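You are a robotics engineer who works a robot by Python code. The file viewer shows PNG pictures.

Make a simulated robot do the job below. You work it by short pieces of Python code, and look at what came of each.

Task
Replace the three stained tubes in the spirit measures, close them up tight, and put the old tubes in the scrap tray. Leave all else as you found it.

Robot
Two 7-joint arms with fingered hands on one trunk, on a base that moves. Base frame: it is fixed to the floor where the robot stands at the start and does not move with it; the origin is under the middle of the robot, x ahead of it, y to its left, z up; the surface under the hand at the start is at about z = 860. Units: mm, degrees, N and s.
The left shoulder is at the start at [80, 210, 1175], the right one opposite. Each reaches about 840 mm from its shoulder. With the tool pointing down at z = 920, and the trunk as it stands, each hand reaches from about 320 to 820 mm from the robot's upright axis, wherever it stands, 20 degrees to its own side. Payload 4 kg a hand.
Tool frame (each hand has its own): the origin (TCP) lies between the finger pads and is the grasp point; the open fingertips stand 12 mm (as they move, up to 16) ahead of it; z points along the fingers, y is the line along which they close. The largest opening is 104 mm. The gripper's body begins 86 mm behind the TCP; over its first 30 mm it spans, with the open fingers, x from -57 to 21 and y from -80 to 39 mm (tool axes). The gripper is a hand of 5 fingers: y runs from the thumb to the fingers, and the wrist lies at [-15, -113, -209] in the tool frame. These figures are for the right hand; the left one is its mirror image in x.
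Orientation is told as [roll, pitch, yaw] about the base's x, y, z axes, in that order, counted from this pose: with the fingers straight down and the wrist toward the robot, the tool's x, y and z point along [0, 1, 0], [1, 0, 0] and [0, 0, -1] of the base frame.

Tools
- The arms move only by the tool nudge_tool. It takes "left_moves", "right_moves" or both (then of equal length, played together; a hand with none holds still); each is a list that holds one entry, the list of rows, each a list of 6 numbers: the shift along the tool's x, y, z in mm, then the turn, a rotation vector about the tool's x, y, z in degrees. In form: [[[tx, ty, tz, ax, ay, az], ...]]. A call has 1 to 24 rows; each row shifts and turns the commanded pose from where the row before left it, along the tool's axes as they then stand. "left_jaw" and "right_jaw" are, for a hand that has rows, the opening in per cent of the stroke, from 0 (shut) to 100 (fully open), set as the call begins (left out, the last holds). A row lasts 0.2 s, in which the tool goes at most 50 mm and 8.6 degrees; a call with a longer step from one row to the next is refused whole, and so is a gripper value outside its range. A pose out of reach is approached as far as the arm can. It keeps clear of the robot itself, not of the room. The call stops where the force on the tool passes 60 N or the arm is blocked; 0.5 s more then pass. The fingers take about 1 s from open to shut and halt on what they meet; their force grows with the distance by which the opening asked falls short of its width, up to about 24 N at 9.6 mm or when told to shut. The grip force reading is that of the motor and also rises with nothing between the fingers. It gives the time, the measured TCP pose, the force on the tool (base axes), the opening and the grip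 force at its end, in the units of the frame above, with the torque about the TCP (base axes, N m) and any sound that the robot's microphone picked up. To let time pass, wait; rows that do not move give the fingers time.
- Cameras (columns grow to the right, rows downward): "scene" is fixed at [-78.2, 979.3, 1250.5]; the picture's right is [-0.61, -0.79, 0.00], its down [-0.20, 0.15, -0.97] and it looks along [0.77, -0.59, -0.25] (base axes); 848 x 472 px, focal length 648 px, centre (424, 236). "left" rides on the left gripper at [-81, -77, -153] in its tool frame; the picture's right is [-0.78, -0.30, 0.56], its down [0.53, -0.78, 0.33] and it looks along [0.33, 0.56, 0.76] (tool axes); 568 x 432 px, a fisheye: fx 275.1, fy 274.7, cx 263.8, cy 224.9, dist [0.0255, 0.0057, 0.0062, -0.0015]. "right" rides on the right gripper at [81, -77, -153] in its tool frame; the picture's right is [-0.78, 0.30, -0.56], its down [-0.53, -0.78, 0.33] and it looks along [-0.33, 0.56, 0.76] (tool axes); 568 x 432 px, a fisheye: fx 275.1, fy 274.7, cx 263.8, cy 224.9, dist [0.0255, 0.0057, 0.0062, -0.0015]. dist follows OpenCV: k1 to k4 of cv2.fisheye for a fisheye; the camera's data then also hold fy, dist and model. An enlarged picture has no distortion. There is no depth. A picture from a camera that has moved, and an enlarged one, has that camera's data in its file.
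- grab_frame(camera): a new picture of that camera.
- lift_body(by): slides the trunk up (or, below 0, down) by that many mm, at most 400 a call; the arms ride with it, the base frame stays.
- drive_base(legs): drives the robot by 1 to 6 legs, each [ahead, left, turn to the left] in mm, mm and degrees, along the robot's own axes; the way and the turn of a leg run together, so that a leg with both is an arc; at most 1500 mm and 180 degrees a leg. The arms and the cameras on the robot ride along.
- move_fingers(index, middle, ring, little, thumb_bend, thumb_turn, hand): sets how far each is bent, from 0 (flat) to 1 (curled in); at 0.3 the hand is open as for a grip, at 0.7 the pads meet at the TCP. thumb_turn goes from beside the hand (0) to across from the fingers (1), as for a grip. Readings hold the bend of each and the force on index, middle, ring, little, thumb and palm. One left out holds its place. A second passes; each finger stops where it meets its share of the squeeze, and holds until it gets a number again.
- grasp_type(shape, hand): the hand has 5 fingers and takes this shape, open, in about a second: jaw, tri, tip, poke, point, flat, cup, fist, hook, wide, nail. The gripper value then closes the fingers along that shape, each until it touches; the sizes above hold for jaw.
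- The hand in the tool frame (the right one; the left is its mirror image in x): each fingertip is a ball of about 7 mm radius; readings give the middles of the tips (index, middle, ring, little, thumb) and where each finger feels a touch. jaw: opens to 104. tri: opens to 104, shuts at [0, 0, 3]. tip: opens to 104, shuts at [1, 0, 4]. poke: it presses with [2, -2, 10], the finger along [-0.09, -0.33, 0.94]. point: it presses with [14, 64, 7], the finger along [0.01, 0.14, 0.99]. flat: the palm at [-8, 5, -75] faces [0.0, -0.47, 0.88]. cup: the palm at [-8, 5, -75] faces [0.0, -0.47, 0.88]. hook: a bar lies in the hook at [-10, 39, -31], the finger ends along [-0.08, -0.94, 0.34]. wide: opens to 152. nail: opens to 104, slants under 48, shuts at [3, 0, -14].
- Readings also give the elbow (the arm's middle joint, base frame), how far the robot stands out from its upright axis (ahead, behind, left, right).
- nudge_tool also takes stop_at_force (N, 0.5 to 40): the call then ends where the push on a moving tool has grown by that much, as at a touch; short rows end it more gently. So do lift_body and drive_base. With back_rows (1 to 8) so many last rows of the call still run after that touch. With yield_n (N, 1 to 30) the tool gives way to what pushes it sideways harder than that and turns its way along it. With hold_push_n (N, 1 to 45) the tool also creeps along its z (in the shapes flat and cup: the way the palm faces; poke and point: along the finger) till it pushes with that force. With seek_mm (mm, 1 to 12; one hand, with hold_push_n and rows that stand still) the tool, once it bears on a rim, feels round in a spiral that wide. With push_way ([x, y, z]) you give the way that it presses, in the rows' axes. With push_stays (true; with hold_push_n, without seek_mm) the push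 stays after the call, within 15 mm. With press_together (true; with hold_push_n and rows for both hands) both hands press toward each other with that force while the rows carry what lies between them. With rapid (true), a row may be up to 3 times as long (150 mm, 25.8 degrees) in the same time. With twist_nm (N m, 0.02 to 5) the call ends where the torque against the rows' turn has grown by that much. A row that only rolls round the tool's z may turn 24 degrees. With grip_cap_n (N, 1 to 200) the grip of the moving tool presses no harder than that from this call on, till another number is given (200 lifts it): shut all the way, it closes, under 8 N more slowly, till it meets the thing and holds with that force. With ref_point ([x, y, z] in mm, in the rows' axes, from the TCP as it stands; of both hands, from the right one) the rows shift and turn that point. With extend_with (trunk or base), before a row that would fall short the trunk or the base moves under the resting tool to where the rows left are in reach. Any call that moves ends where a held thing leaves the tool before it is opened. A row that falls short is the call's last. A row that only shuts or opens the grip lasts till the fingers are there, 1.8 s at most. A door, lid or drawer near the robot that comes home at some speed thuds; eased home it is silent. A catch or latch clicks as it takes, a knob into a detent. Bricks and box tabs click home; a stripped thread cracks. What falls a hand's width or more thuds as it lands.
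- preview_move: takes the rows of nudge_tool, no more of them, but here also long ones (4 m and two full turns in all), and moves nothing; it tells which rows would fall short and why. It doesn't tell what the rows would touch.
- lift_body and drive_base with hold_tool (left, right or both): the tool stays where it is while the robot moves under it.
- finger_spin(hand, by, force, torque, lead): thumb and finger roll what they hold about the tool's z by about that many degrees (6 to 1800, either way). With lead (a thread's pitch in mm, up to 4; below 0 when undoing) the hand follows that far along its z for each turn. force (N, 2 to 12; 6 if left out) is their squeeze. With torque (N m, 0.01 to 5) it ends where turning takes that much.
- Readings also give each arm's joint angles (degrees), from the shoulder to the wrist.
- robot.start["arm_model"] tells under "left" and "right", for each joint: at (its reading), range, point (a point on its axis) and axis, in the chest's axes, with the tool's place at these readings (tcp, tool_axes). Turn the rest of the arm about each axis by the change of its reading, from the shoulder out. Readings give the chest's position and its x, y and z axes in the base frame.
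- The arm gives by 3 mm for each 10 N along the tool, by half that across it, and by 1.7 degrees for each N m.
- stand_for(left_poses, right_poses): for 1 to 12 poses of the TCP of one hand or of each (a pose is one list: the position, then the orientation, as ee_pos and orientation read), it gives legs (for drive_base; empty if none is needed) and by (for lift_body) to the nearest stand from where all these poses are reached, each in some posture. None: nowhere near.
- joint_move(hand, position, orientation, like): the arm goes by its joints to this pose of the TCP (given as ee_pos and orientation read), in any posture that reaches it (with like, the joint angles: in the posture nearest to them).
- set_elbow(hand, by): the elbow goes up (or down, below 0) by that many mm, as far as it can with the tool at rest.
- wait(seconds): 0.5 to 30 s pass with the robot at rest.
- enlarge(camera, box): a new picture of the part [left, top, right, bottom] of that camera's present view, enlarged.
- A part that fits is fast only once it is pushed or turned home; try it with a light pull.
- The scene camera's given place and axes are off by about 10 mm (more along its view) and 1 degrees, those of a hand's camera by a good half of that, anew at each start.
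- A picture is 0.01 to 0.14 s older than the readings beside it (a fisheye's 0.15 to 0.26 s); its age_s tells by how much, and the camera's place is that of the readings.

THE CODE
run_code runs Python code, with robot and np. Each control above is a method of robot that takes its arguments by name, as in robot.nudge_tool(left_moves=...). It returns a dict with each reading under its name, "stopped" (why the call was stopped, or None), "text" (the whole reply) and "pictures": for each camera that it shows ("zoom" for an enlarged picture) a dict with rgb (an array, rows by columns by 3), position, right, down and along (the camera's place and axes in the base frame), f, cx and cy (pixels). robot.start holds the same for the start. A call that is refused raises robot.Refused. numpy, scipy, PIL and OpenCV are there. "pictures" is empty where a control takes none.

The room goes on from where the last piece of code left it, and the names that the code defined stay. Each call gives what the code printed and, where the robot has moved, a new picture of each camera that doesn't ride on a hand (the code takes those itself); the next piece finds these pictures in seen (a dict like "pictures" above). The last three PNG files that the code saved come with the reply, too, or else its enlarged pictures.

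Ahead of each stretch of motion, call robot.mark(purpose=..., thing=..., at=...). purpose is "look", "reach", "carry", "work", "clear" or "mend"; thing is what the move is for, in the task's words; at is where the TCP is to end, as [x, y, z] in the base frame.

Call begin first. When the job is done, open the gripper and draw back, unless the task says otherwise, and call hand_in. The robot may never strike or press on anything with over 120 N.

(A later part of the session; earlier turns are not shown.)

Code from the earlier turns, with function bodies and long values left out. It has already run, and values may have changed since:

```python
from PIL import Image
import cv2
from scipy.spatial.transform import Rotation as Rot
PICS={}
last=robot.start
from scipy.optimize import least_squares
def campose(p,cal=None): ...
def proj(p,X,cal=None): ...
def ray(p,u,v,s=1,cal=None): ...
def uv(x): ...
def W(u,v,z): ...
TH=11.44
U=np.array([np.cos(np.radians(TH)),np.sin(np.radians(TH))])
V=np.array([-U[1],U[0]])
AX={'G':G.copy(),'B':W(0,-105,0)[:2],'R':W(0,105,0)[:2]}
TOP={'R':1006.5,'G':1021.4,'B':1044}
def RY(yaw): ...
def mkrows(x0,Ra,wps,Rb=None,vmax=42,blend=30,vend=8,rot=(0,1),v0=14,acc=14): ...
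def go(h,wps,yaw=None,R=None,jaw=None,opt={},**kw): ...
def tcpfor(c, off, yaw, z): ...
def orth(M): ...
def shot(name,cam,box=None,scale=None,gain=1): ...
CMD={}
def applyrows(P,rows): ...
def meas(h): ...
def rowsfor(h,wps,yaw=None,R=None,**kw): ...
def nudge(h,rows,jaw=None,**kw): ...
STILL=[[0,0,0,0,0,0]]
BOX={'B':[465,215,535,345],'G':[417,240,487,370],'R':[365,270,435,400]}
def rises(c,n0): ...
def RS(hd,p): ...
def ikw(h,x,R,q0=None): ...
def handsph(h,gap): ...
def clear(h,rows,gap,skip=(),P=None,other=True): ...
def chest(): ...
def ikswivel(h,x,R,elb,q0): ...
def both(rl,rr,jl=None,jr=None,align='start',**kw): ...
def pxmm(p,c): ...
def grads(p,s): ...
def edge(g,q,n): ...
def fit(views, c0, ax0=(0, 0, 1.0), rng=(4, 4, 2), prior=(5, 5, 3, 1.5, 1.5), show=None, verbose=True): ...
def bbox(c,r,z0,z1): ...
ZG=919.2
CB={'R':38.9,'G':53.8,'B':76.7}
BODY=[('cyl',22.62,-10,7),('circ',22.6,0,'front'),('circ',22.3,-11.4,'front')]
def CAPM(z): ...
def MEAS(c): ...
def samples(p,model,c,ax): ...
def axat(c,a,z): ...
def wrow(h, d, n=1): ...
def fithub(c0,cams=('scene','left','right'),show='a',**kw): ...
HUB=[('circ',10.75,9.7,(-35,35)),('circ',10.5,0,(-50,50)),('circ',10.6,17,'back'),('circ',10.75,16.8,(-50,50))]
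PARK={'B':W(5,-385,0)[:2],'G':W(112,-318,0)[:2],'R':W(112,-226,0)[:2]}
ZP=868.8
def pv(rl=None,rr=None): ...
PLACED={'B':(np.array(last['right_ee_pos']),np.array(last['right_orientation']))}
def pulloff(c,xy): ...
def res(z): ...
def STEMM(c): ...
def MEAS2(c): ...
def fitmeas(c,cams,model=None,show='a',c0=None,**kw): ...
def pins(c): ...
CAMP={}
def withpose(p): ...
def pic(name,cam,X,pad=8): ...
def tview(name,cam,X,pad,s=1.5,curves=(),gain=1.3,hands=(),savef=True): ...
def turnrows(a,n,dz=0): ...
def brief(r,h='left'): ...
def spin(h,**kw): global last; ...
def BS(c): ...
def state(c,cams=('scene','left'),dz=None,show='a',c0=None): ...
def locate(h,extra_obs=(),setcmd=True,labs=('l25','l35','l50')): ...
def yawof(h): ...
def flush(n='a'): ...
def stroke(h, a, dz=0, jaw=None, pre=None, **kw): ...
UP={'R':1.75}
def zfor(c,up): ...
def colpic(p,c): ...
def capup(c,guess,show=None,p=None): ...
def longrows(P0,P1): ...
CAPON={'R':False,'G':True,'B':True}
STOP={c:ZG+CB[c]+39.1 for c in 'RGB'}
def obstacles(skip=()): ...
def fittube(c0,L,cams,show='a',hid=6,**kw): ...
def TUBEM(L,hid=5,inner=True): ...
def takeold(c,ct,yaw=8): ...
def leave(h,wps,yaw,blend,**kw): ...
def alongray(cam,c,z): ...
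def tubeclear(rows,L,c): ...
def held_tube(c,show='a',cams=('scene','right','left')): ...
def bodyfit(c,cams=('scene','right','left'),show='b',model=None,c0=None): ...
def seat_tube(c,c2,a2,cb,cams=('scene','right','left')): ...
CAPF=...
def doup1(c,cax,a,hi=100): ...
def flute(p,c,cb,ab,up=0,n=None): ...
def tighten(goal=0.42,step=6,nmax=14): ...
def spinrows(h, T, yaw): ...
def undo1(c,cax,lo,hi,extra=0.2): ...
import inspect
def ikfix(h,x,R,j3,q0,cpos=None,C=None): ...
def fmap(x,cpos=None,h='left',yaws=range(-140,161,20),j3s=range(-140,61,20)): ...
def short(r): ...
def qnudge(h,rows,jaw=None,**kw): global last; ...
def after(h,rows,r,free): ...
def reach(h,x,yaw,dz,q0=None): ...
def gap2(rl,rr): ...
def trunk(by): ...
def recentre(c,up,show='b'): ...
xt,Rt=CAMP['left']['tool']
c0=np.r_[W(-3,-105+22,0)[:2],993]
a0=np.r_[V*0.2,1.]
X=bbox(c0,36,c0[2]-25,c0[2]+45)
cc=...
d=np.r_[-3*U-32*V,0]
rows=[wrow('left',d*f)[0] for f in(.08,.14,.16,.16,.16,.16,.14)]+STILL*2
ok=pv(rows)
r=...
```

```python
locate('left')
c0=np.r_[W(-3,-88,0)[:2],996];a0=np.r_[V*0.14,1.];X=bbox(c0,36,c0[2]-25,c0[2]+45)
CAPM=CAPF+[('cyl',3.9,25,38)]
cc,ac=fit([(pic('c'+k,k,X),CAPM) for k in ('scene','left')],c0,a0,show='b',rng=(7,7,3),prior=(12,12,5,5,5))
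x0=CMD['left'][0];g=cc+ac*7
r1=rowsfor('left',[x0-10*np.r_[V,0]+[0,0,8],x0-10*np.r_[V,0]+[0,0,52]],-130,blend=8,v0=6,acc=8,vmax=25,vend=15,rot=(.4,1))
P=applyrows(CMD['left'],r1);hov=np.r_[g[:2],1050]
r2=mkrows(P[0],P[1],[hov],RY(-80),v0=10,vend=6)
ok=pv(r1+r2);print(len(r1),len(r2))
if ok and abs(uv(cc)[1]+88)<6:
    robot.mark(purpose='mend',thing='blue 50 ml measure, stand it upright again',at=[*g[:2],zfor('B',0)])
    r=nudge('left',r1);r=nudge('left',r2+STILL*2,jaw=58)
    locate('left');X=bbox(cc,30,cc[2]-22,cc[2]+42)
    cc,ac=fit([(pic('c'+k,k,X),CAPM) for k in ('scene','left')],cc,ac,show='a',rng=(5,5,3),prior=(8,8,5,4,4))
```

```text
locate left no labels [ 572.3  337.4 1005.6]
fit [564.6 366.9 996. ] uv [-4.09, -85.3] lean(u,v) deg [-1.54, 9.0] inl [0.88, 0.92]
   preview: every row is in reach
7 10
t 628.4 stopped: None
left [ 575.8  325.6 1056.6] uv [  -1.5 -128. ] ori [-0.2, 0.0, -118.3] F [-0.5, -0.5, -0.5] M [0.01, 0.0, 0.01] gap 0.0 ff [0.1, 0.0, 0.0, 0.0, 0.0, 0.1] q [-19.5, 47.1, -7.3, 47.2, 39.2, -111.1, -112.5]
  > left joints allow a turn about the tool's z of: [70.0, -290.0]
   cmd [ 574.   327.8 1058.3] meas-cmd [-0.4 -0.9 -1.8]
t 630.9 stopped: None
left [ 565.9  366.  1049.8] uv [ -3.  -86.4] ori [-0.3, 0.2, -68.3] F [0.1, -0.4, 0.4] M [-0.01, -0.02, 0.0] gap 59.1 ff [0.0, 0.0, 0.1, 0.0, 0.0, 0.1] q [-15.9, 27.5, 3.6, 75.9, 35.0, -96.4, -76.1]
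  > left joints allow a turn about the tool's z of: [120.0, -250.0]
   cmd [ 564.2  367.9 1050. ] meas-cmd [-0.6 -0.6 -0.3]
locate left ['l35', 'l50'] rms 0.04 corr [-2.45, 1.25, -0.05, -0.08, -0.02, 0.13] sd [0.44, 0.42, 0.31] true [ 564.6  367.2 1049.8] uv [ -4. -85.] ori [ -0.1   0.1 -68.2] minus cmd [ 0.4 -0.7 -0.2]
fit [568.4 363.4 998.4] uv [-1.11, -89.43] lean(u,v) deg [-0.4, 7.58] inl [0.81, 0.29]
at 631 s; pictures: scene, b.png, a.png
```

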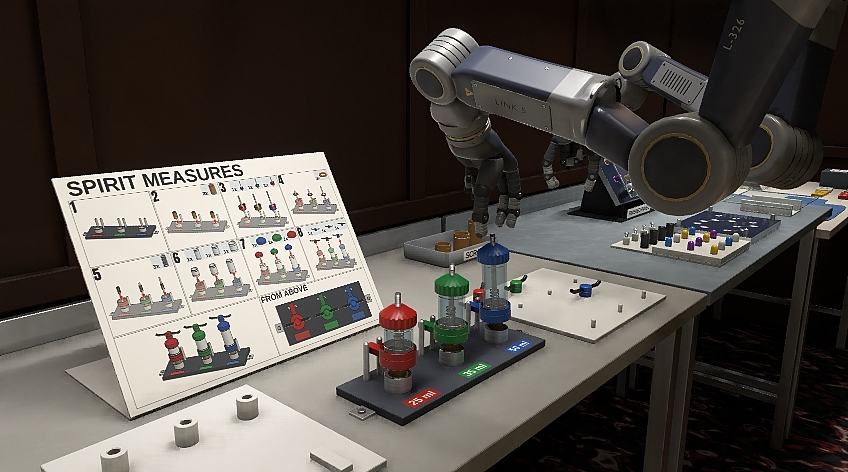

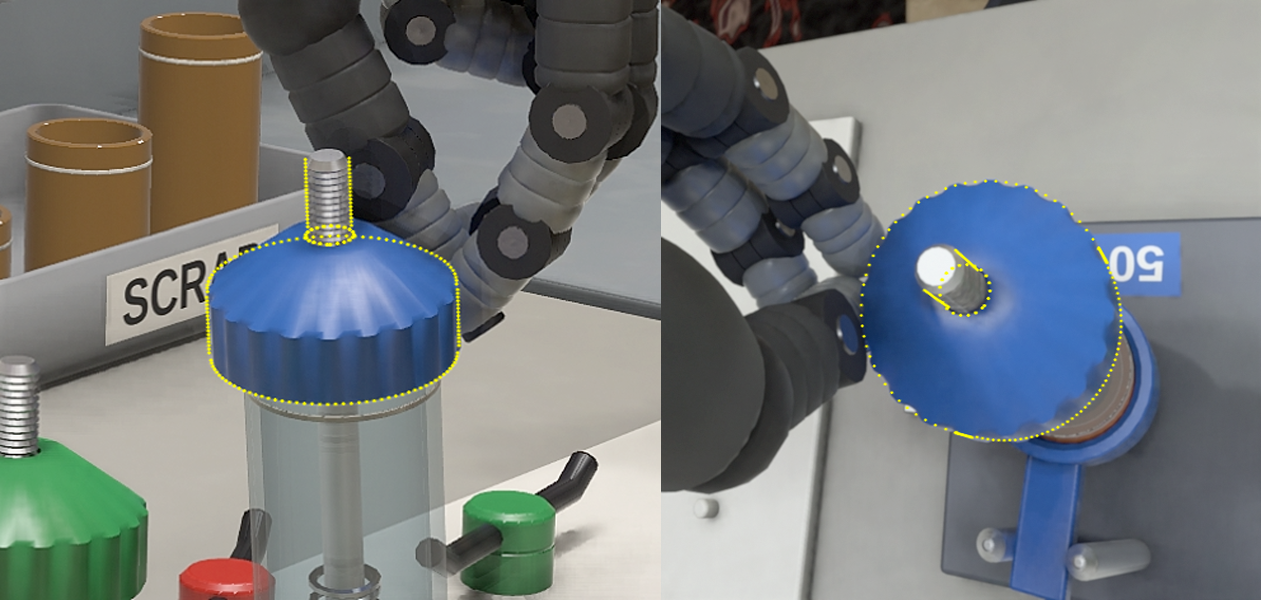

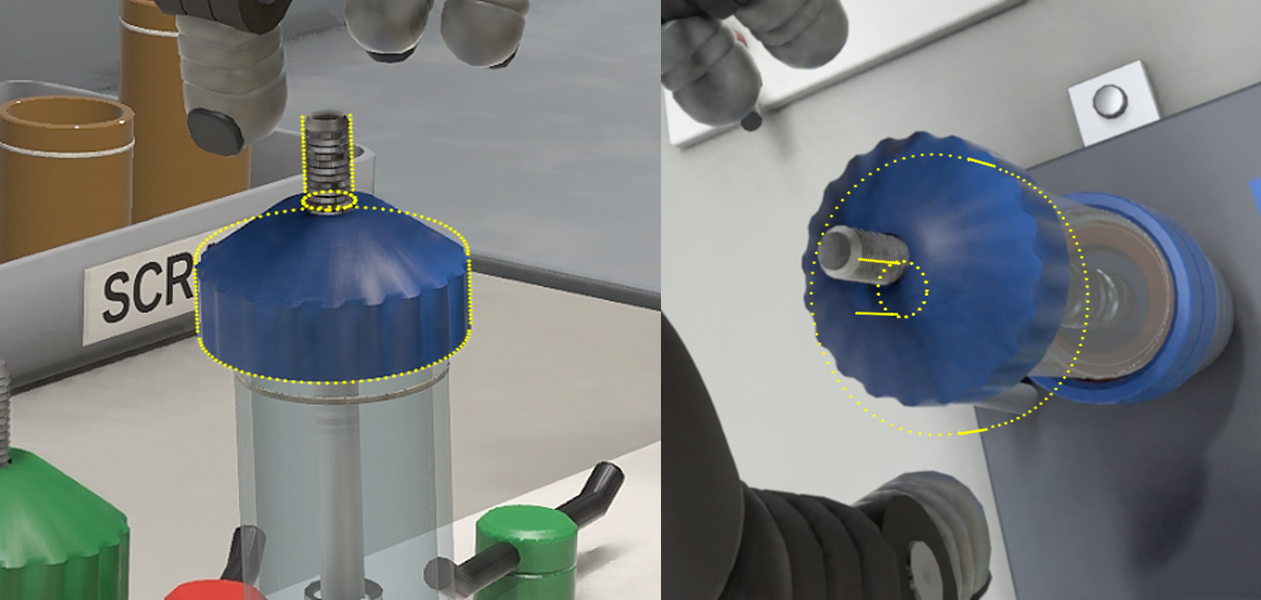

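```python
c0=np.r_[W(0,-95,0)[:2],998];a0=np.r_[V*0.1,1.];X=bbox(c0,32,c0[2]-22,c0[2]+42)
cc,ac=fit([(pic('c'+k,k,X),CAPM) for k in ('scene','left')],c0,a0,show='a',rng=(7,7,3),prior=(12,12,5,5,5))
cb,ab=fit([(pic('m'+k,k,bbox(AX['B'],34,885,950)),BODY) for k in ('scene','left')],cc-ac*CB['B'],ac,show='b',rng=(5,5,3),prior=(8,8,3,3,3))
print((cc-cb)/np.linalg.norm(cc-cb),np.linalg.norm(cc-cb))
```

```text
fit [572.1 359.1 995.4] uv [1.65, -94.4] lean(u,v) deg [2.74, 3.99] inl [0.8, 0.92]
fit [571.9 352.6 919.6] uv [0.1, -100.75] lean(u,v) deg [1.66, 5.0] inl [1.0, 0.97]
[0.  0.1 1. ] 76.06927679516784
at 631 s; pictures: a.png, b.png
```

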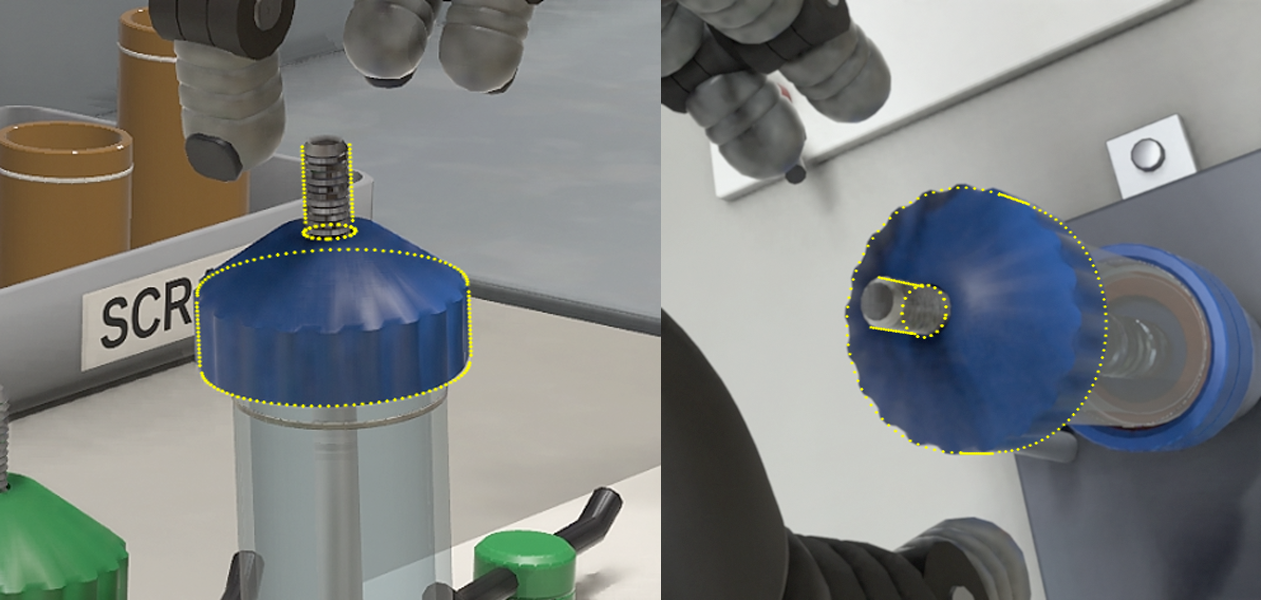

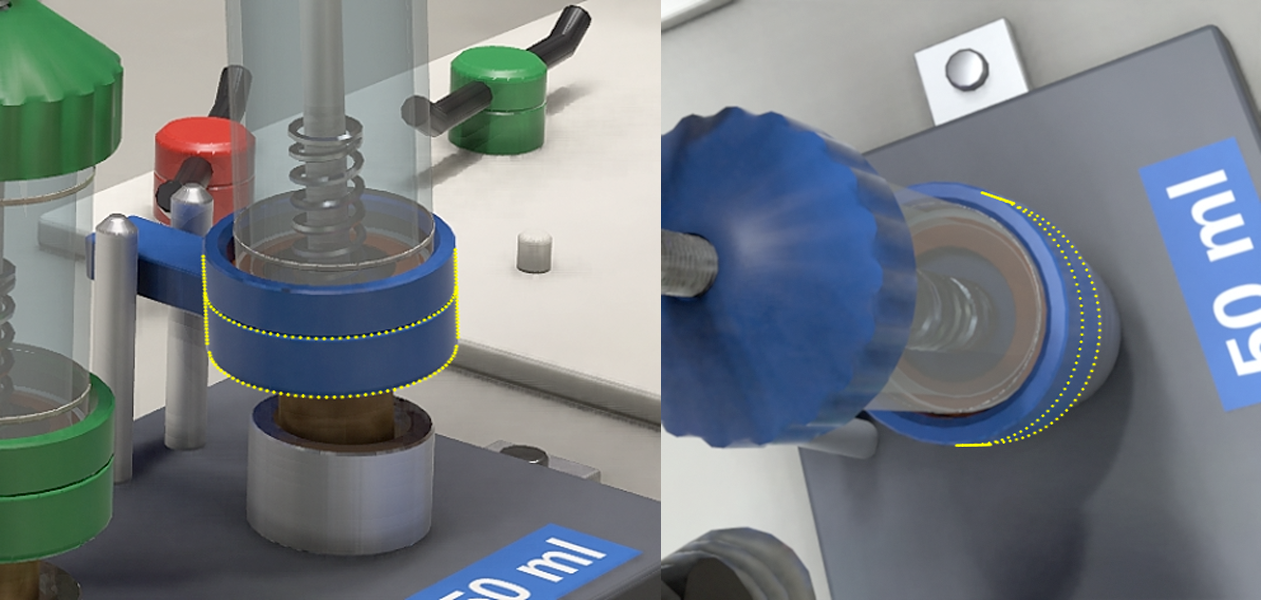

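```python
g=cc+ac*7
T=tcpfor(g[:2],(0.5,-0.8),-80,zfor('B',0)-0.5)
r=go('left',[T+[0,0,22],T],-80,blend=12,v0=8,acc=7,vmax=20,vend=6)
r=qnudge('left',STILL*2,jaw=0,grip_cap_n=12);print(r['left_fingertips'])
BAX=np.array([572.2,348.0])
T2=tcpfor(BAX,(0.,-0.8),-80,zfor('B',0)-0.8)
d=T2-CMD['left'][0]
r=qnudge('left',[wrow('left',d*f)[0] for f in(.2,.3,.3,.2)]+STILL*2);print(r['left_fingertips'])
locate('left')
c0=np.r_[BAX,996];X=bbox(c0,30,c0[2]-22,c0[2]+42)
cc,ac=fit([(pic('c'+k,k,X),CAPM) for k in ('scene','left')],c0,show='a',rng=(5,5,2),prior=(8,8,3,3,3))
cb,ab=fit([(pic('m'+k,k,bbox(AX['B'],34,885,950)),BODY) for k in ('scene','left')],cc-ac*CB['B'],ac,show='b',rng=(5,5,3),prior=(8,8,3,3,3))
xt,Rt=CAMP['left']['tool'];print('cap in tool',Rt.T@(cc-xt))
```

```text
t 632.3 stopped: None
left [ 574.4  358.3 1006.2] uv [  3.7 -95.7] ori [-0.1, -0.1, -68.4] F [0.2, 0.1, 0.6] M [-0.01, -0.02, 0.03] gap 59.1 ff [0.0, 0.0, 0.0, 0.0, 0.0, 0.0] q [-16.7, 26.7, 3.1, 68.4, 35.3, -88.8, -80.0]
  > left joints allow a turn about the tool's z of: [110.0, -240.0]
   cmd [ 572.2  358.7 1005.7] meas-cmd [0.1 0.8 0.4]
   yaw -68.4 Mz 0.0 F [-0.4, 0.1, -0.3] gap 38.8 ff [4.6, 5.2, 0.0, 0.1, 9.4, 0.1]  []
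[[-9.0, 25.8, 4.6], [9.6, 25.7, 3.8], [25.7, -6.8, -59.4], [34.6, -7.9, -65.4], [0.5, -26.9, 3.0]]
   yaw -68.3 Mz 0.05 F [-0.4, 1.8, 2.2] gap 37.5 ff [4.2, 5.5, 0.0, 0.0, 11.3, 0.0]  []
[[-8.8, 23.9, 4.2], [8.5, 25.5, 4.8], [25.2, -5.1, -65.0], [37.0, -6.2, -71.3], [-1.3, -27.9, 3.7]]
locate left ['l35', 'l50'] rms 0.03 corr [-1.83, 2.58, -0.33, -0.04, -0.02, 0.01] sd [0.34, 0.32, 0.29] true [ 571.5  348.6 1006.2] uv [  -1.  -104.6] ori [  0.    0.1 -68.2] minus cmd [-1.   1.4  0.8]
fit [571.8 349.4 995.3] uv [-0.59, -103.85] lean(u,v) deg [1.4, 0.02] inl [0.64, 0.82]
fit [571.8 349.2 919.1] uv [-0.6, -104.05] lean(u,v) deg [0.08, 0.38] inl [1.0, 0.97]
cap in tool [ 0.5 -0.6 10.9]
at 635 s; pictures: scene, a.png, b.png
```

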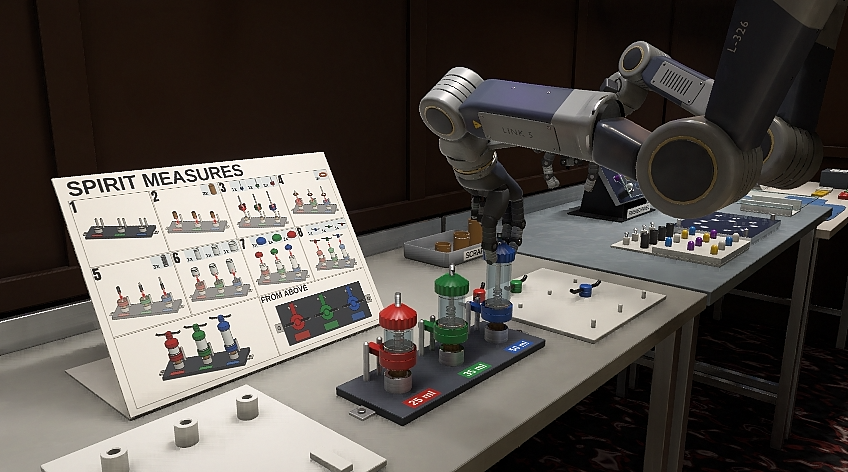

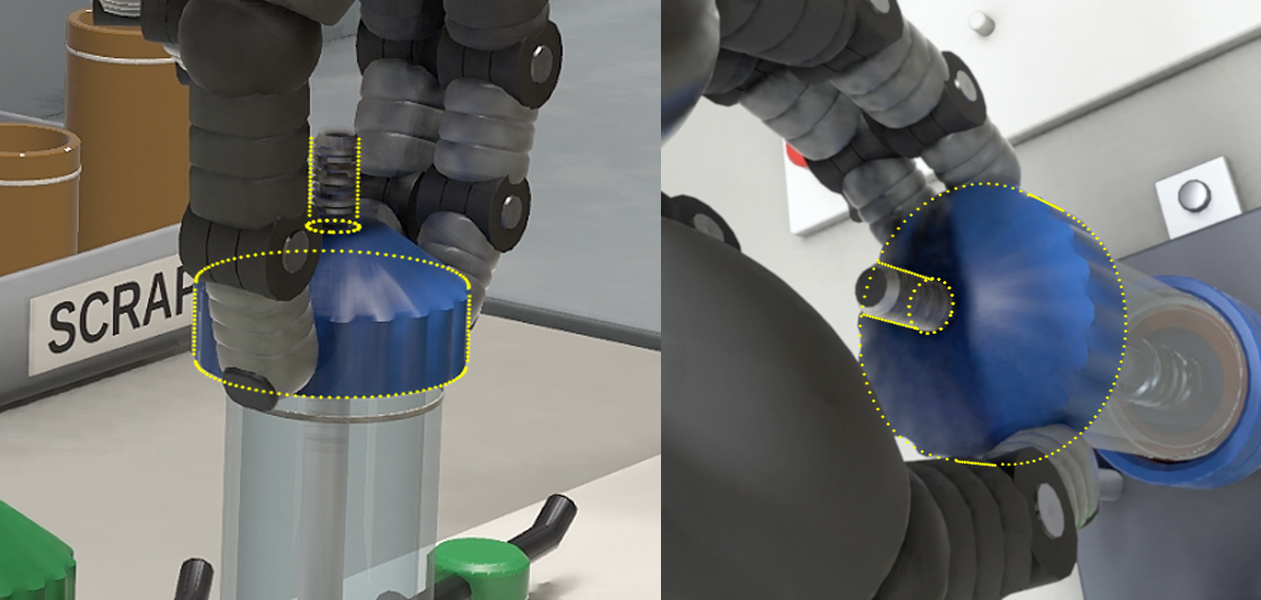

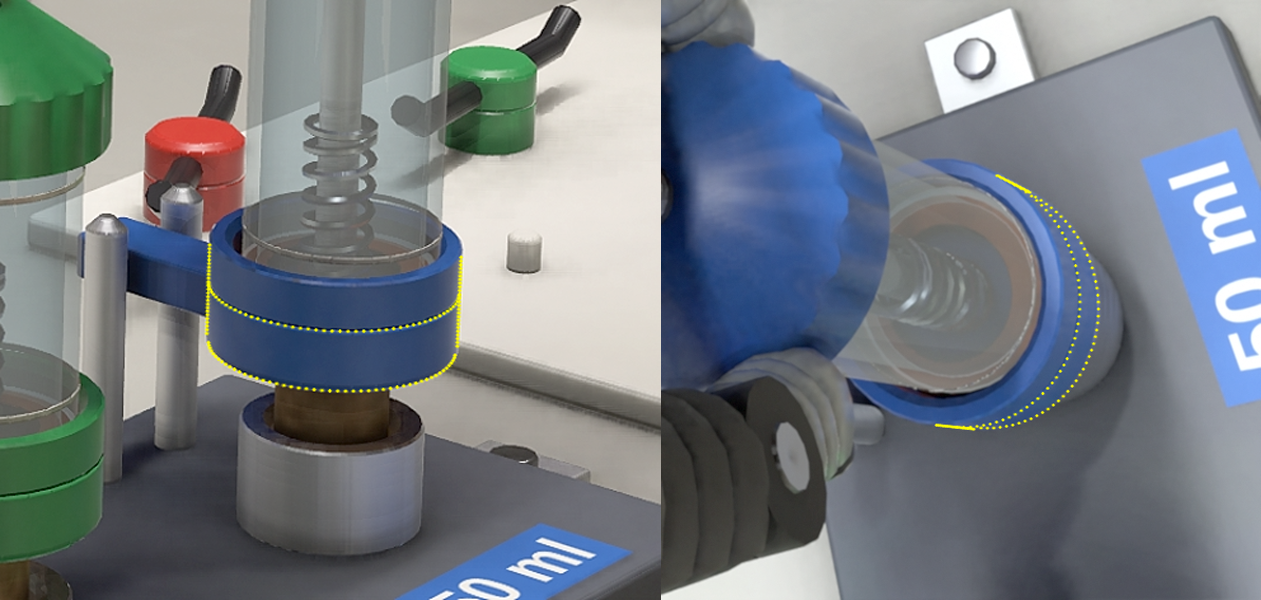

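```python
robot.mark(purpose='work',thing='blue cap, tighten',at=CMD['left'][0].tolist())
r=qnudge('left',STILL+turnrows(3,1),jaw=0,grip_cap_n=200)
for k in range(6):
    r=qnudge('left',turnrows(5,2),twist_nm=0.3);ft=np.array(r['left_fingertips'])[[0,1,4]];print('      tips x',ft[:,0],'y',ft[:,1])
    if r['left_moment'][2]>=0.46 or abs(ft[0,1]-ft[1,1])>3.8 or r['stopped']:break
print(yawof('left'));shot('g1','scene',BOX['B'],1)
```

```text
yaw -71.2 Mz 0.12 F [0.0, 1.1, 2.7] gap 33.5 ff [9.7, 11.0, 0.1, 0.0, 23.9, 0.1]  []
   yaw -76.2 Mz 0.29 F [-1.5, 1.9, 1.8] gap 33.0 ff [9.9, 12.3, 0.0, 0.1, 25.1, 0.1]  []
      tips x [-8.8 11.3 -2.6] y [ 23.9  24.1 -26.6]
   yaw -81.2 Mz 0.44 F [-1.7, 1.8, 4.1] gap 32.7 ff [9.5, 15.1, 0.0, 0.0, 26.5, 0.1]  []
      tips x [-8.2 10.7 -2.8] y [ 23.2  24.4 -26.5]
   yaw -85.7 Mz 0.52 F [-2.0, 2.3, 6.7] gap 32.7 ff [10.0, 12.6, 0.1, 0.1, 27.8, 0.1]  []
      tips x [-8.2 10.1 -2.8] y [ 23.2  23.8 -26.5]
-97.8048568872392
at 638 s; pictures: scene, g1.png
```

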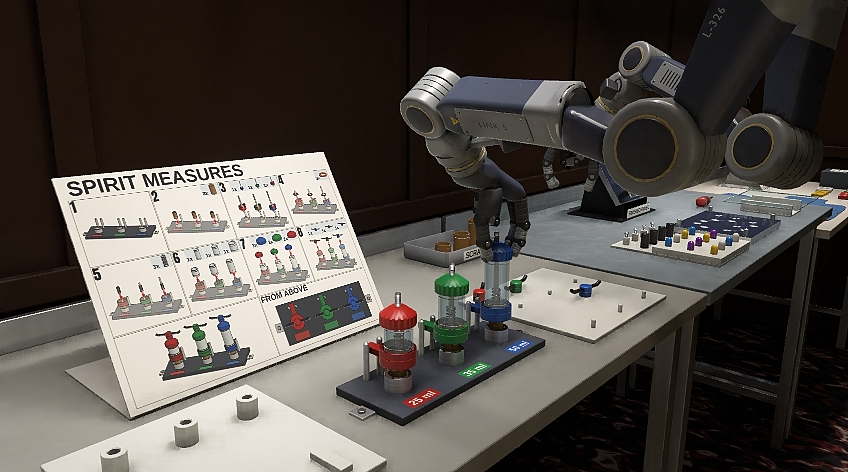

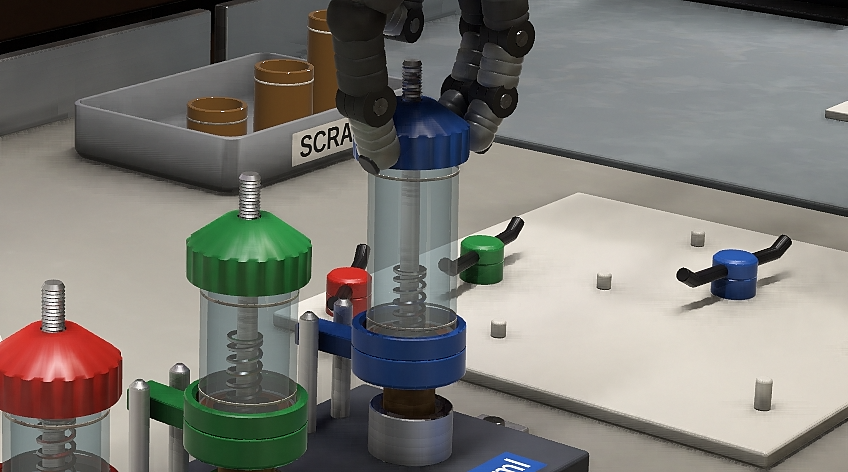

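```python
CAPON['B']=True;UP['B']=0
robot.mark(purpose='clear',thing='blue cap',at=W(-20,330,1230).tolist())
r=qnudge('left',turnrows(-16,3))
print(HUB,PARK,PLACED)
locate('right');shot('r1','right',None,1.5)
```

```text
yaw -70.5 Mz 0.24 F [-1.3, 1.0, 3.9] gap 31.5 ff [8.3, 12.3, 0.0, 0.0, 21.9, 0.0]  []
[('circ', 10.75, 9.7, (-35, 35)), ('circ', 10.5, 0, (-50, 50)), ('circ', 10.6, 17, 'back'), ('circ', 10.75, 16.8, (-50, 50))] {'B': array([633.8,  75.1]), 'G': array([725.1, 162.3]), 'R': array([721. , 252.3])} {'B': (array([633. ,  73.3, 880.2]), array([ 0.4,  0. , 19.3])), 'G': (array([724. , 162.8, 883. ]), array([ 0. ,  0. , 19.5])), 'R': (array([723.6, 252.7, 879.3]), array([ 0.1,  0.3, 33.4]))}
locate right no labels [ 706.2   43.9 1059.5]
at 639 s; pictures: scene, r1.png
```

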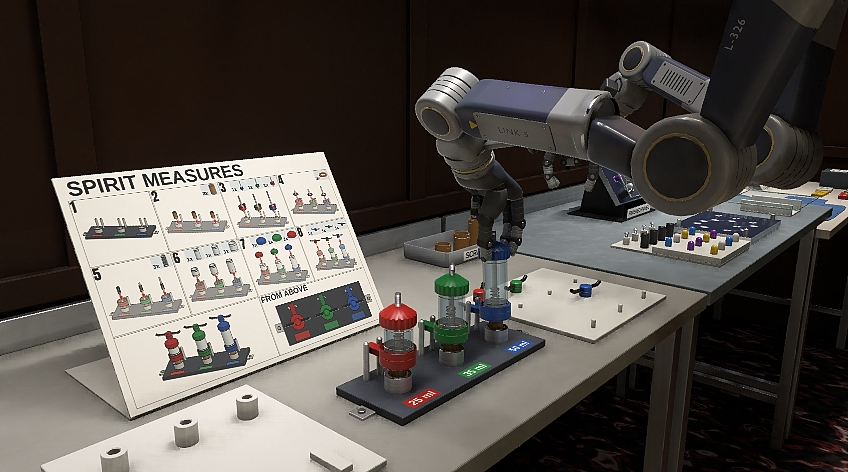

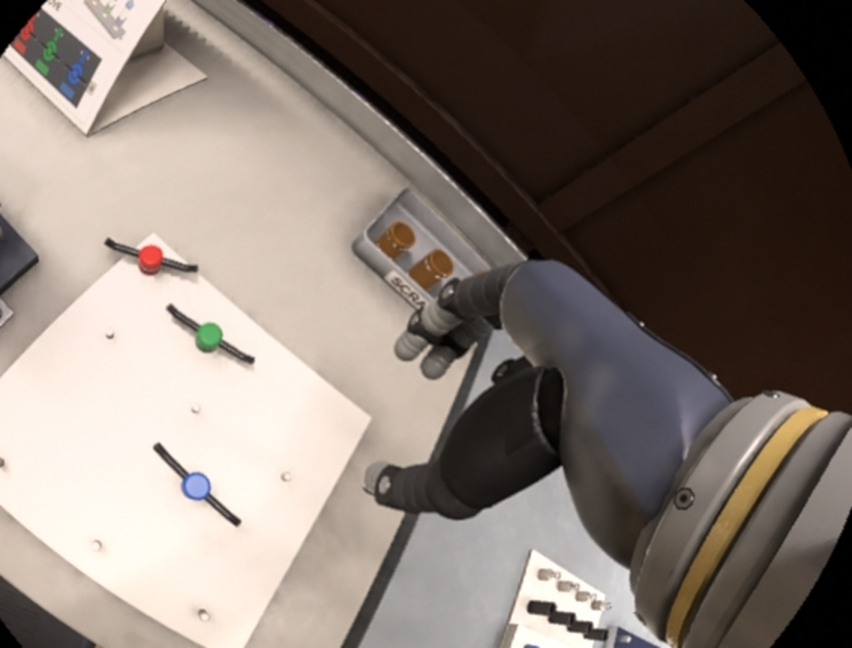

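```python
ims=[]
for c in 'RGB':
    X=bbox(PARK[c],48,868,895)
    row=[]
    for k in('right','scene'):
        p=pic(f'bar{c}{k}',k,X,3);im=(255*(p['rgb']/255.)**.8).astype(np.uint8);row.append(cv2.resize(im,(int(im.shape[1]*400/im.shape[0]),400)))
    ims.append(np.hstack(row))
w=max(i.shape[1] for i in ims)
Image.fromarray(np.vstack([np.pad(i,((0,0),(0,w-i.shape[1]),(0,0))) for i in ims])).save('a.png')
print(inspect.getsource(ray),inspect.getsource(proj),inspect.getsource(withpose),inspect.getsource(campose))
```

```text
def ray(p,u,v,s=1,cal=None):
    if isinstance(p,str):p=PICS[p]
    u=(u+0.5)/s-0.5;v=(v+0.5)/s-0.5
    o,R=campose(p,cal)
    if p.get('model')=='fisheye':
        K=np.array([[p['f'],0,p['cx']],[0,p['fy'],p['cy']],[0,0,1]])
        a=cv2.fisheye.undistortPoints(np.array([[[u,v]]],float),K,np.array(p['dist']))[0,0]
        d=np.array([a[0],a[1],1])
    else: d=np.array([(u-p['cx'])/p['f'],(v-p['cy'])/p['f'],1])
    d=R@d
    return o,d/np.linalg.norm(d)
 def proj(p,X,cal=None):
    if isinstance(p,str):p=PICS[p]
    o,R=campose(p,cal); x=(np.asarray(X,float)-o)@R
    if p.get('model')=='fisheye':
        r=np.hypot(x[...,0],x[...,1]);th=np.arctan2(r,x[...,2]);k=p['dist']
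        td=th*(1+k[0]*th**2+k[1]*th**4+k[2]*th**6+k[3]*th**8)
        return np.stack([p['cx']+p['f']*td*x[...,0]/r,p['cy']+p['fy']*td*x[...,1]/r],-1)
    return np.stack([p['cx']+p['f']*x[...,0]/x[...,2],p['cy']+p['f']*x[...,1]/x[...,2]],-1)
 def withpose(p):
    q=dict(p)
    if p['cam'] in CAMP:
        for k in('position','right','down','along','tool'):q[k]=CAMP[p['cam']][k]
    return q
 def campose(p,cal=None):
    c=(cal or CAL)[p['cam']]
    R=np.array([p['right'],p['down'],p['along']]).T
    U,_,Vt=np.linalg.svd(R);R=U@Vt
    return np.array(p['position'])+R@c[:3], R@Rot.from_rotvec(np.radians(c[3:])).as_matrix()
at 639 s; pictures: a.png
```

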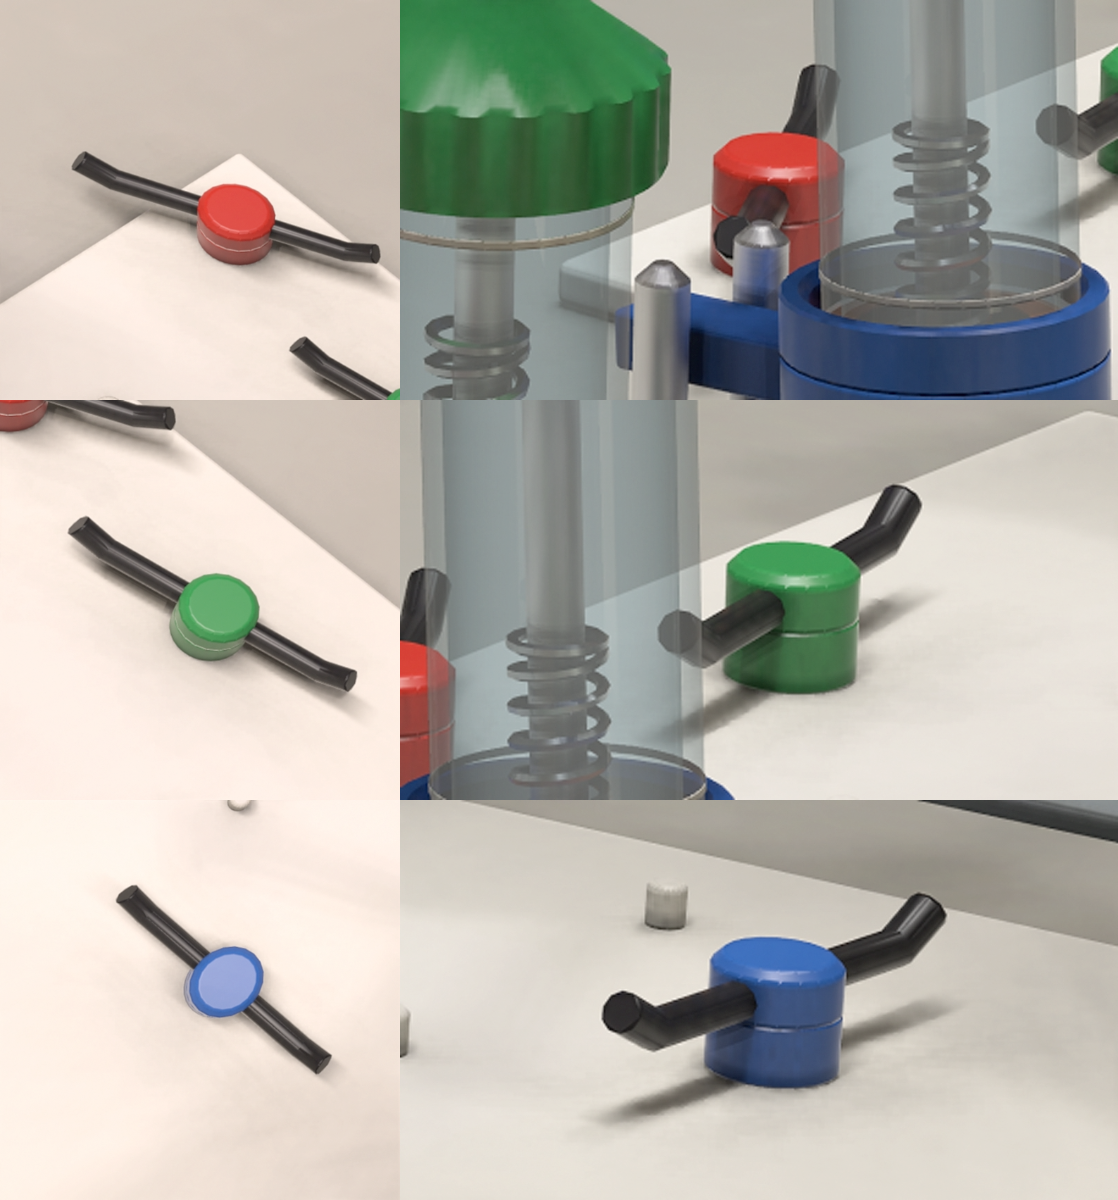

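```python
SH=dict(r=10.8,zg=9.6,zc=16.8,rt=9.2,zt=18.4,hz=13.4,rr=3.0,sb=33.,st=41.5,zt2=18.3)
def barsamp(p,c,R,S,mask=None,tools=None):
    ez,ex=R[:,2],R[:,0];o=campose(p)[0];Q=[];N=[];Xs=[]
    def add(model,cc,ax):
        q,n=samples(p,model,cc,ax);Q.append(q);N.append(n)
    add([('cyl',S['r'],1,16),('circ',S['r'],S['zg'],'front'),('circ',S['r']-.2,0.1,'front'),('circ',S['rt'],S['zt'],'all'),('circ',S['r'],S['zc'],'front')],c,ez);nh=len(Q[0])
    for s in(1,-1):
        a=c+ez*S['hz'];add([('cyl',S['rr'],12.5,S['sb']-1.5)],a,s*ex)
        b=a+s*ex*S['sb'];e=c+ez*S['zt2']+s*ex*S['st'];L=np.linalg.norm(e-b)
        add([('cyl',S['rr'],1.5,8),('circ',S['rr'],L,'all')],b,(e-b)/L)
    return np.vstack(Q),np.vstack(N),nh
def barmask(p,c,R,S):
    q,n,nh=barsamp(p,c,R,S);o=campose(p)[0];ok=np.ones(len(q),bool);ez,ex=R[:,2],R[:,0]
    t=np.linspace(0,2*np.pi,40)[:,None];ring=lambda z,r:c+ez*z+r*(np.cos(t)*R[:,0]+np.sin(t)*R[:,1])
    hull=cv2.convexHull(proj(p,np.vstack([ring(0,11),ring(18.4,11)])).astype(np.float32));k=pxmm(p,c)
    nr=(len(q)-nh)//2
    for i,s in enumerate((1,-1)):
        idx=np.arange(nh+i*nr,nh+(i+1)*nr)
        if s*ex@(o-c)<0:ok[idx]&=np.array([cv2.pointPolygonTest(hull,(float(a),float(b)),False)<0 for a,b in q[idx]])
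        else:
            A,B=proj(p,np.array([c+ez*S['hz']+s*ex*10,c+ez*(S['hz']+1.5)+s*ex*42]));tt=np.clip((q[:nh]-A)@(B-A)/((B-A)@(B-A)),0,1)
            ok[:nh]&=np.linalg.norm(q[:nh]-A-tt[:,None]*(B-A),axis=1)>3.8*k
    return ok
def fitbar(ps,c0,R0,rng=(4,4,0),yr=12,prior=(5,5,3,2,2,15),show='a',free=(),occ=None,verbose=True):
    ps=[p for p in ps if p is not None];c0=np.array(c0,float);K=[pxmm(p,c0) for p in ps]
    def P(x):
        S=dict(SH);S.update({k:SH[k]+x[6+i] for i,k in enumerate(free)})
        return c0+x[:3],Rot.from_rotvec(np.radians(x[3:6])).as_matrix()@R0,S
    def msk(p,c,R,S):
        ok=barmask(p,c,R,S)
        if occ is not None:
            q=barsamp(p,c,R,S)[0];o=campose(p)[0]
            for X,rad in occ:
                if np.linalg.norm(X-o)<np.linalg.norm(c+R[:,2]*10-o)+2:ok&=np.linalg.norm(q-proj(p,X),axis=1)>rad*pxmm(p,X)
        return ok
    gs=[grads(p,max(.25*k,1)) for p,k in zip(ps,K)];best=(-1,None)
    gr=np.stack(np.meshgrid(*[np.arange(-r,r+.01,.5) for r in rng],indexing='ij'),-1).reshape(-1,3)
    for yw in np.arange(-yr,yr+.01,1.5):
        x=np.r_[0,0,0,0,0,yw,np.zeros(len(free))];c,R,S=P(x);sc=np.zeros(len(gr))
        for p,g in zip(ps,gs):
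            ok=msk(p,c,R,S);q,n,_=barsamp(p,c,R,S);J=np.stack([barsamp(p,c+d,R,S)[0]-q for d in np.eye(3)],-1)
            sc+=np.tanh(edge(g,q[ok][None]+np.einsum('nij,gj->gni',J[ok],gr),n[ok][None])/6).mean(1)
        j=np.argmax(sc)
        if sc[j]>best[0]:x[:3]=gr[j];best=(sc[j],x)
    x=best[1];gs=[grads(p,max(.1*k,1)) for p,k in zip(ps,K)];pr=np.r_[prior,np.ones(len(free))]
    for w in(1.0,.8,.6,.45):
        M=[]
        for p,g,k in zip(ps,gs,K):
            q,n,_=barsamp(p,*P(x));ss=np.linspace(-w,w,41)*k;E=edge(g,q[:,None]+ss[None,:,None]*n[:,None],n[:,None])
            j=np.argmax(E*np.exp(-.5*(ss/(w*k))**2),1);e=E[np.arange(len(j)),j];ok=(j>0)&(j<40)&(e>1.5)&msk(p,*P(x))
            M.append((q+ss[j][:,None]*n,n,ok*np.sqrt(np.tanh(e/6))))
        res=lambda x:np.concatenate([((barsamp(p,*P(x))[0]-t)*n).sum(1)*wt/k/.25 for p,(t,n,wt),k in zip(ps,M,K)]+[x/pr*2])
        x=least_squares(res,x,loss='cauchy',f_scale=1).x
    c,R,S=P(x);yaw=np.degrees(np.arctan2(-R[:2,0]@U,R[:2,0]@V))
    if verbose:print('bar',c,'uv',np.round(uv(c),2).tolist(),'yaw',round(yaw,1),'lean(u,v)',np.round(np.degrees([R[:2,2]@U,R[:2,2]@V]),1).tolist(),'inl',[round(float((m[2]>0).mean()),2) for m in M],{k:round(S[k],2) for k in free})
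    if show:
        ims=[]
        for p in ps:
            im=(255*(p['rgb']/255.)**.75).astype(np.uint8).copy();q=barsamp(p,c,R,S)[0][msk(p,c,R,S)]
            for a in q:cv2.circle(im,tuple(np.round(a*16).astype(int).tolist()),12,(255,255,0),-1,cv2.LINE_AA,4)
            if im.shape[1]>im.shape[0]*1.3:
                wd=int(im.shape[0]*1.3);u0=int(np.clip(q[:,0].mean()-wd/2,0,im.shape[1]-wd));im=im[:,u0:u0+wd]
            ims.append(cv2.resize(im,(int(im.shape[1]*560/im.shape[0]),560),interpolation=cv2.INTER_CUBIC))
        Image.fromarray(np.hstack(ims)).save(show+'.png')
    return c,R,yaw,S
def RB(yaw):return Rot.from_euler('z',TH+90+yaw,degrees=True).as_matrix()
c,R,yaw,S=fitbar([PICS['barBright'],PICS['barBscene']],np.r_[PARK['B'],ZP],RB(-5),rng=(5,5,1),prior=(5,5,1,.3,.3,15),free=('zg','zc','rt','zt','hz','rr','sb','st','zt2'))
```

```text
Traceback (most recent call last):
  File "code157", line 67, in <module>
    c,R,yaw,S=fitbar([PICS['barBright'],PICS['barBscene']],np.r_[PARK['B'],ZP],RB(-5),rng=(5,5,1),prior=(5,5,1,.3,.3,15),free=('zg','zc','rt','zt','hz','rr','sb','st','zt2'))
              ~~~~~~^^^^^^^^^^^^^^^^^^^^^^^^^^^^^^^^^^^^^^^^^^^^^^^^^^^^^^^^^^^^^^^^^^^^^^^^^^^^^^^^^^^^^^^^^^^^^^^^^^^^^^^^^^^^^^^^^^^^^^^^^^^^^^^^^^^^^^^^^^^^^^^^^^^^^^^^^^
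  File "code157", line 53, in fitbar
    x=least_squares(res,x,loss='cauchy',f_scale=1).x
      ~~~~~~~~~~~~~^^^^^^^^^^^^^^^^^^^^^^^^^^^^^^^
  File "code157", line 52, in <lambda>
    res=lambda x:np.concatenate([((barsamp(p,*P(x))[0]-t)*n).sum(1)*wt/k/.25 for p,(t,n,wt),k in zip(ps,M,K)]+[x/pr*2])
                                   ~~~~~~~~~~~~~~~~~~~^~
ValueError: operands could not be broadcast together with shapes (354,2) (337,2)
at 639 s; pictures: none, as the robot has not moved
```

```python
src=inspect.getsource(samples).replace('def samples','def samplesN').replace("int(np.clip((z1-z0)*1.5,6,30))","(18 if z1>10 else 8)").replace("int(np.clip(r*(5 if side=='all' else 2.2),12,70))","(12 if r<5 else 44 if side=='all' else 24)")
exec(src)
def barsamp(p,c,R,S):
    ez,ex=R[:,2],R[:,0];Q=[];N=[]
    def add(model,cc,ax):
        q,n=samplesN(p,model,cc,ax);Q.append(q);N.append(n)
    add([('cyl',S['r'],1,16),('circ',S['r'],S['zg'],'front'),('circ',S['r']-.2,0.1,'front'),('circ',S['rt'],S['zt'],'all'),('circ',S['r'],S['zc'],'front')],c,ez);nh=len(Q[0])
    for s in(1,-1):
        a=c+ez*S['hz'];add([('cyl',S['rr'],12.5,S['sb']-1.5)],a,s*ex)
        b=a+s*ex*S['sb'];e=c+ez*S['zt2']+s*ex*S['st'];L=np.linalg.norm(e-b)
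        add([('cyl',S['rr'],1.5,8),('circ',S['rr'],L,'all')],b,(e-b)/L)
    return np.vstack(Q),np.vstack(N),nh
c,R,yaw,S=fitbar([PICS['barBright'],PICS['barBscene']],np.r_[PARK['B'],ZP],RB(-5),rng=(5,5,1),prior=(5,5,1,.3,.3,15),free=('zg','zc','rt','zt','hz','rr','sb','st','zt2'))
```

```text
bar [632.4  72.4 868.7] uv [3.09, -387.36] yaw -7.6 lean(u,v) [0.2, 0.1] inl [0.67, 0.85] {'zg': np.float64(10.34), 'zc': np.float64(18.22), 'rt': np.float64(9.3), 'zt': np.float64(19.71), 'hz': np.float64(13.87), 'rr': np.float64(3.37), 'sb': np.float64(33.67), 'st': np.float64(41.84), 'zt2': np.float64(18.44)}
at 639 s; pictures: a.png
```

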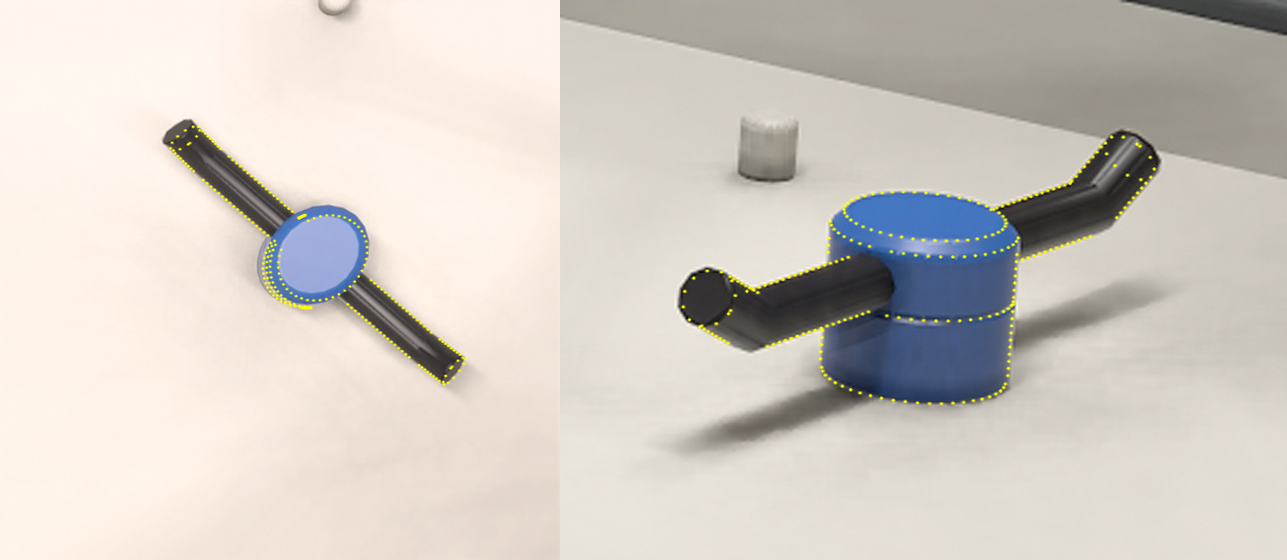

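```python
SH.update({k:float(v) for k,v in S.items()})
p=pic('bs','scene',bbox(c,44,868,893),1)
c,R,yaw,S=fitbar([p],c,R,rng=(1,1,0),yr=3,prior=(5,5,.2,.3,.3,15),free=('r','zg','zc','rt','zt','hz','rr','sb','st','zt2'),show='b')
SH.update({k:float(v) for k,v in S.items()})
BP={}
for k,y0 in(('B',-7),('G',10),('R',28)):
    BP[k]=fitbar([PICS[f'bar{k}right']],np.r_[PARK[k],ZP],RB(y0),rng=(5,5,0),prior=(5,5,.3,.3,.3,15),show='a' if k=='R' else 'c' if k=='B' else None)
```

```text
bar [632.2  72.4 868.7] uv [2.84, -387.32] yaw -7.6 lean(u,v) [0.2, 0.1] inl [0.87] {'r': np.float64(10.9), 'zg': np.float64(10.41), 'zc': np.float64(18.48), 'rt': np.float64(9.14), 'zt': np.float64(19.78), 'hz': np.float64(13.96), 'rr': np.float64(3.43), 'sb': np.float64(33.74), 'st': np.float64(42.76), 'zt2': np.float64(18.9)}
bar [632.   73.9 868.8] uv [3.02, -385.82] yaw -7.7 lean(u,v) [1.2, -0.2] inl [0.77] {}
bar [722.1 158.5 868.8] uv [108.23, -321.1] yaw 8.2 lean(u,v) [0.1, 0.0] inl [0.82] {}
bar [722.8 247.4 868.9] uv [126.8, -234.11] yaw 26.9 lean(u,v) [0.0, 0.0] inl [0.85] {}
at 639 s; pictures: b.png, c.png, a.png
```

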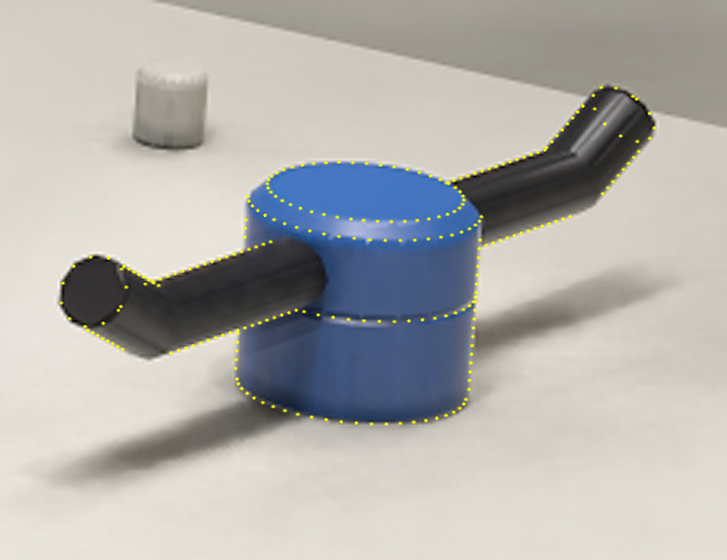

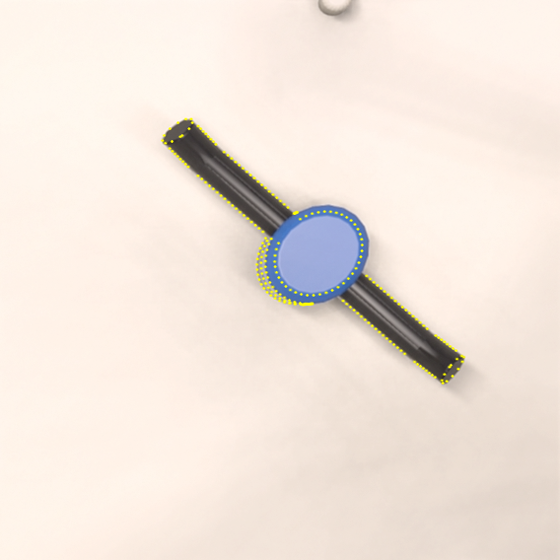

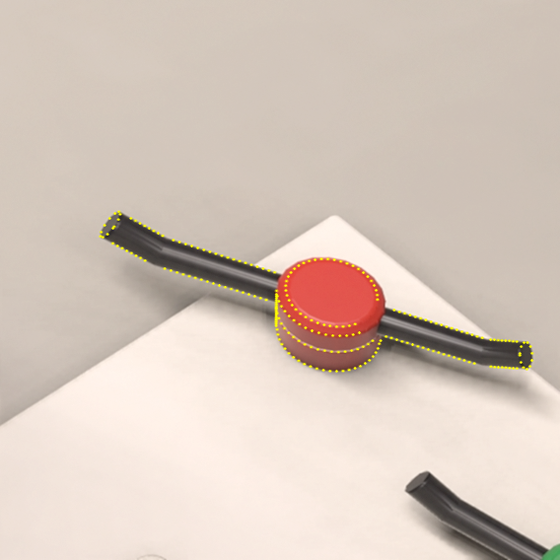

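```python
SH['rt']=8.9
REF={}
for k,nm in zip('RGB','abc'):
    p=PICS['ref'+k]
    cb_,ab_=fit([(p,BODY)],[*AX[k],ZG],rng=(1,1,1),prior=(1,1,1,.5,.5),verbose=False)
    c,R,yaw,S=fitbar([p],np.r_[cb_[:2],TOP[k]-19],RB(0),rng=(.5,.5,3),yr=6,prior=(.5,.5,3,.5,.5,15),show=nm)
    REF[k]=(c[2]-cb_[2],yaw);print(k,'hub bottom above groove',round(c[2]-cb_[2],2),'above cap bottom',round(c[2]-cb_[2]-CB[k],2),'stem top - hub bottom',round(STOP[k]-ZG-(c[2]-cb_[2]),2))
```

```text
bar [538.2 548.  983.7] uv [6.42, 97.4] yaw -0.7 lean(u,v) [0.1, 0.4] inl [0.88] {}
R hub bottom above groove 63.09 above cap bottom 24.19 stem top - hub bottom 14.91
bar [ 552.2  450.9 1001.6] uv [0.59, -0.46] yaw 0.1 lean(u,v) [-0.1, 0.0] inl [0.87] {}
G hub bottom above groove 82.54 above cap bottom 28.74 stem top - hub bottom 10.36
bar [ 572.7  348.8 1024.6] uv [0.17, -104.66] yaw 0.1 lean(u,v) [0.1, 0.0] inl [0.81] {}
B hub bottom above groove 105.4 above cap bottom 28.7 stem top - hub bottom 10.4
at 639 s; pictures: a.png, b.png, c.png
```

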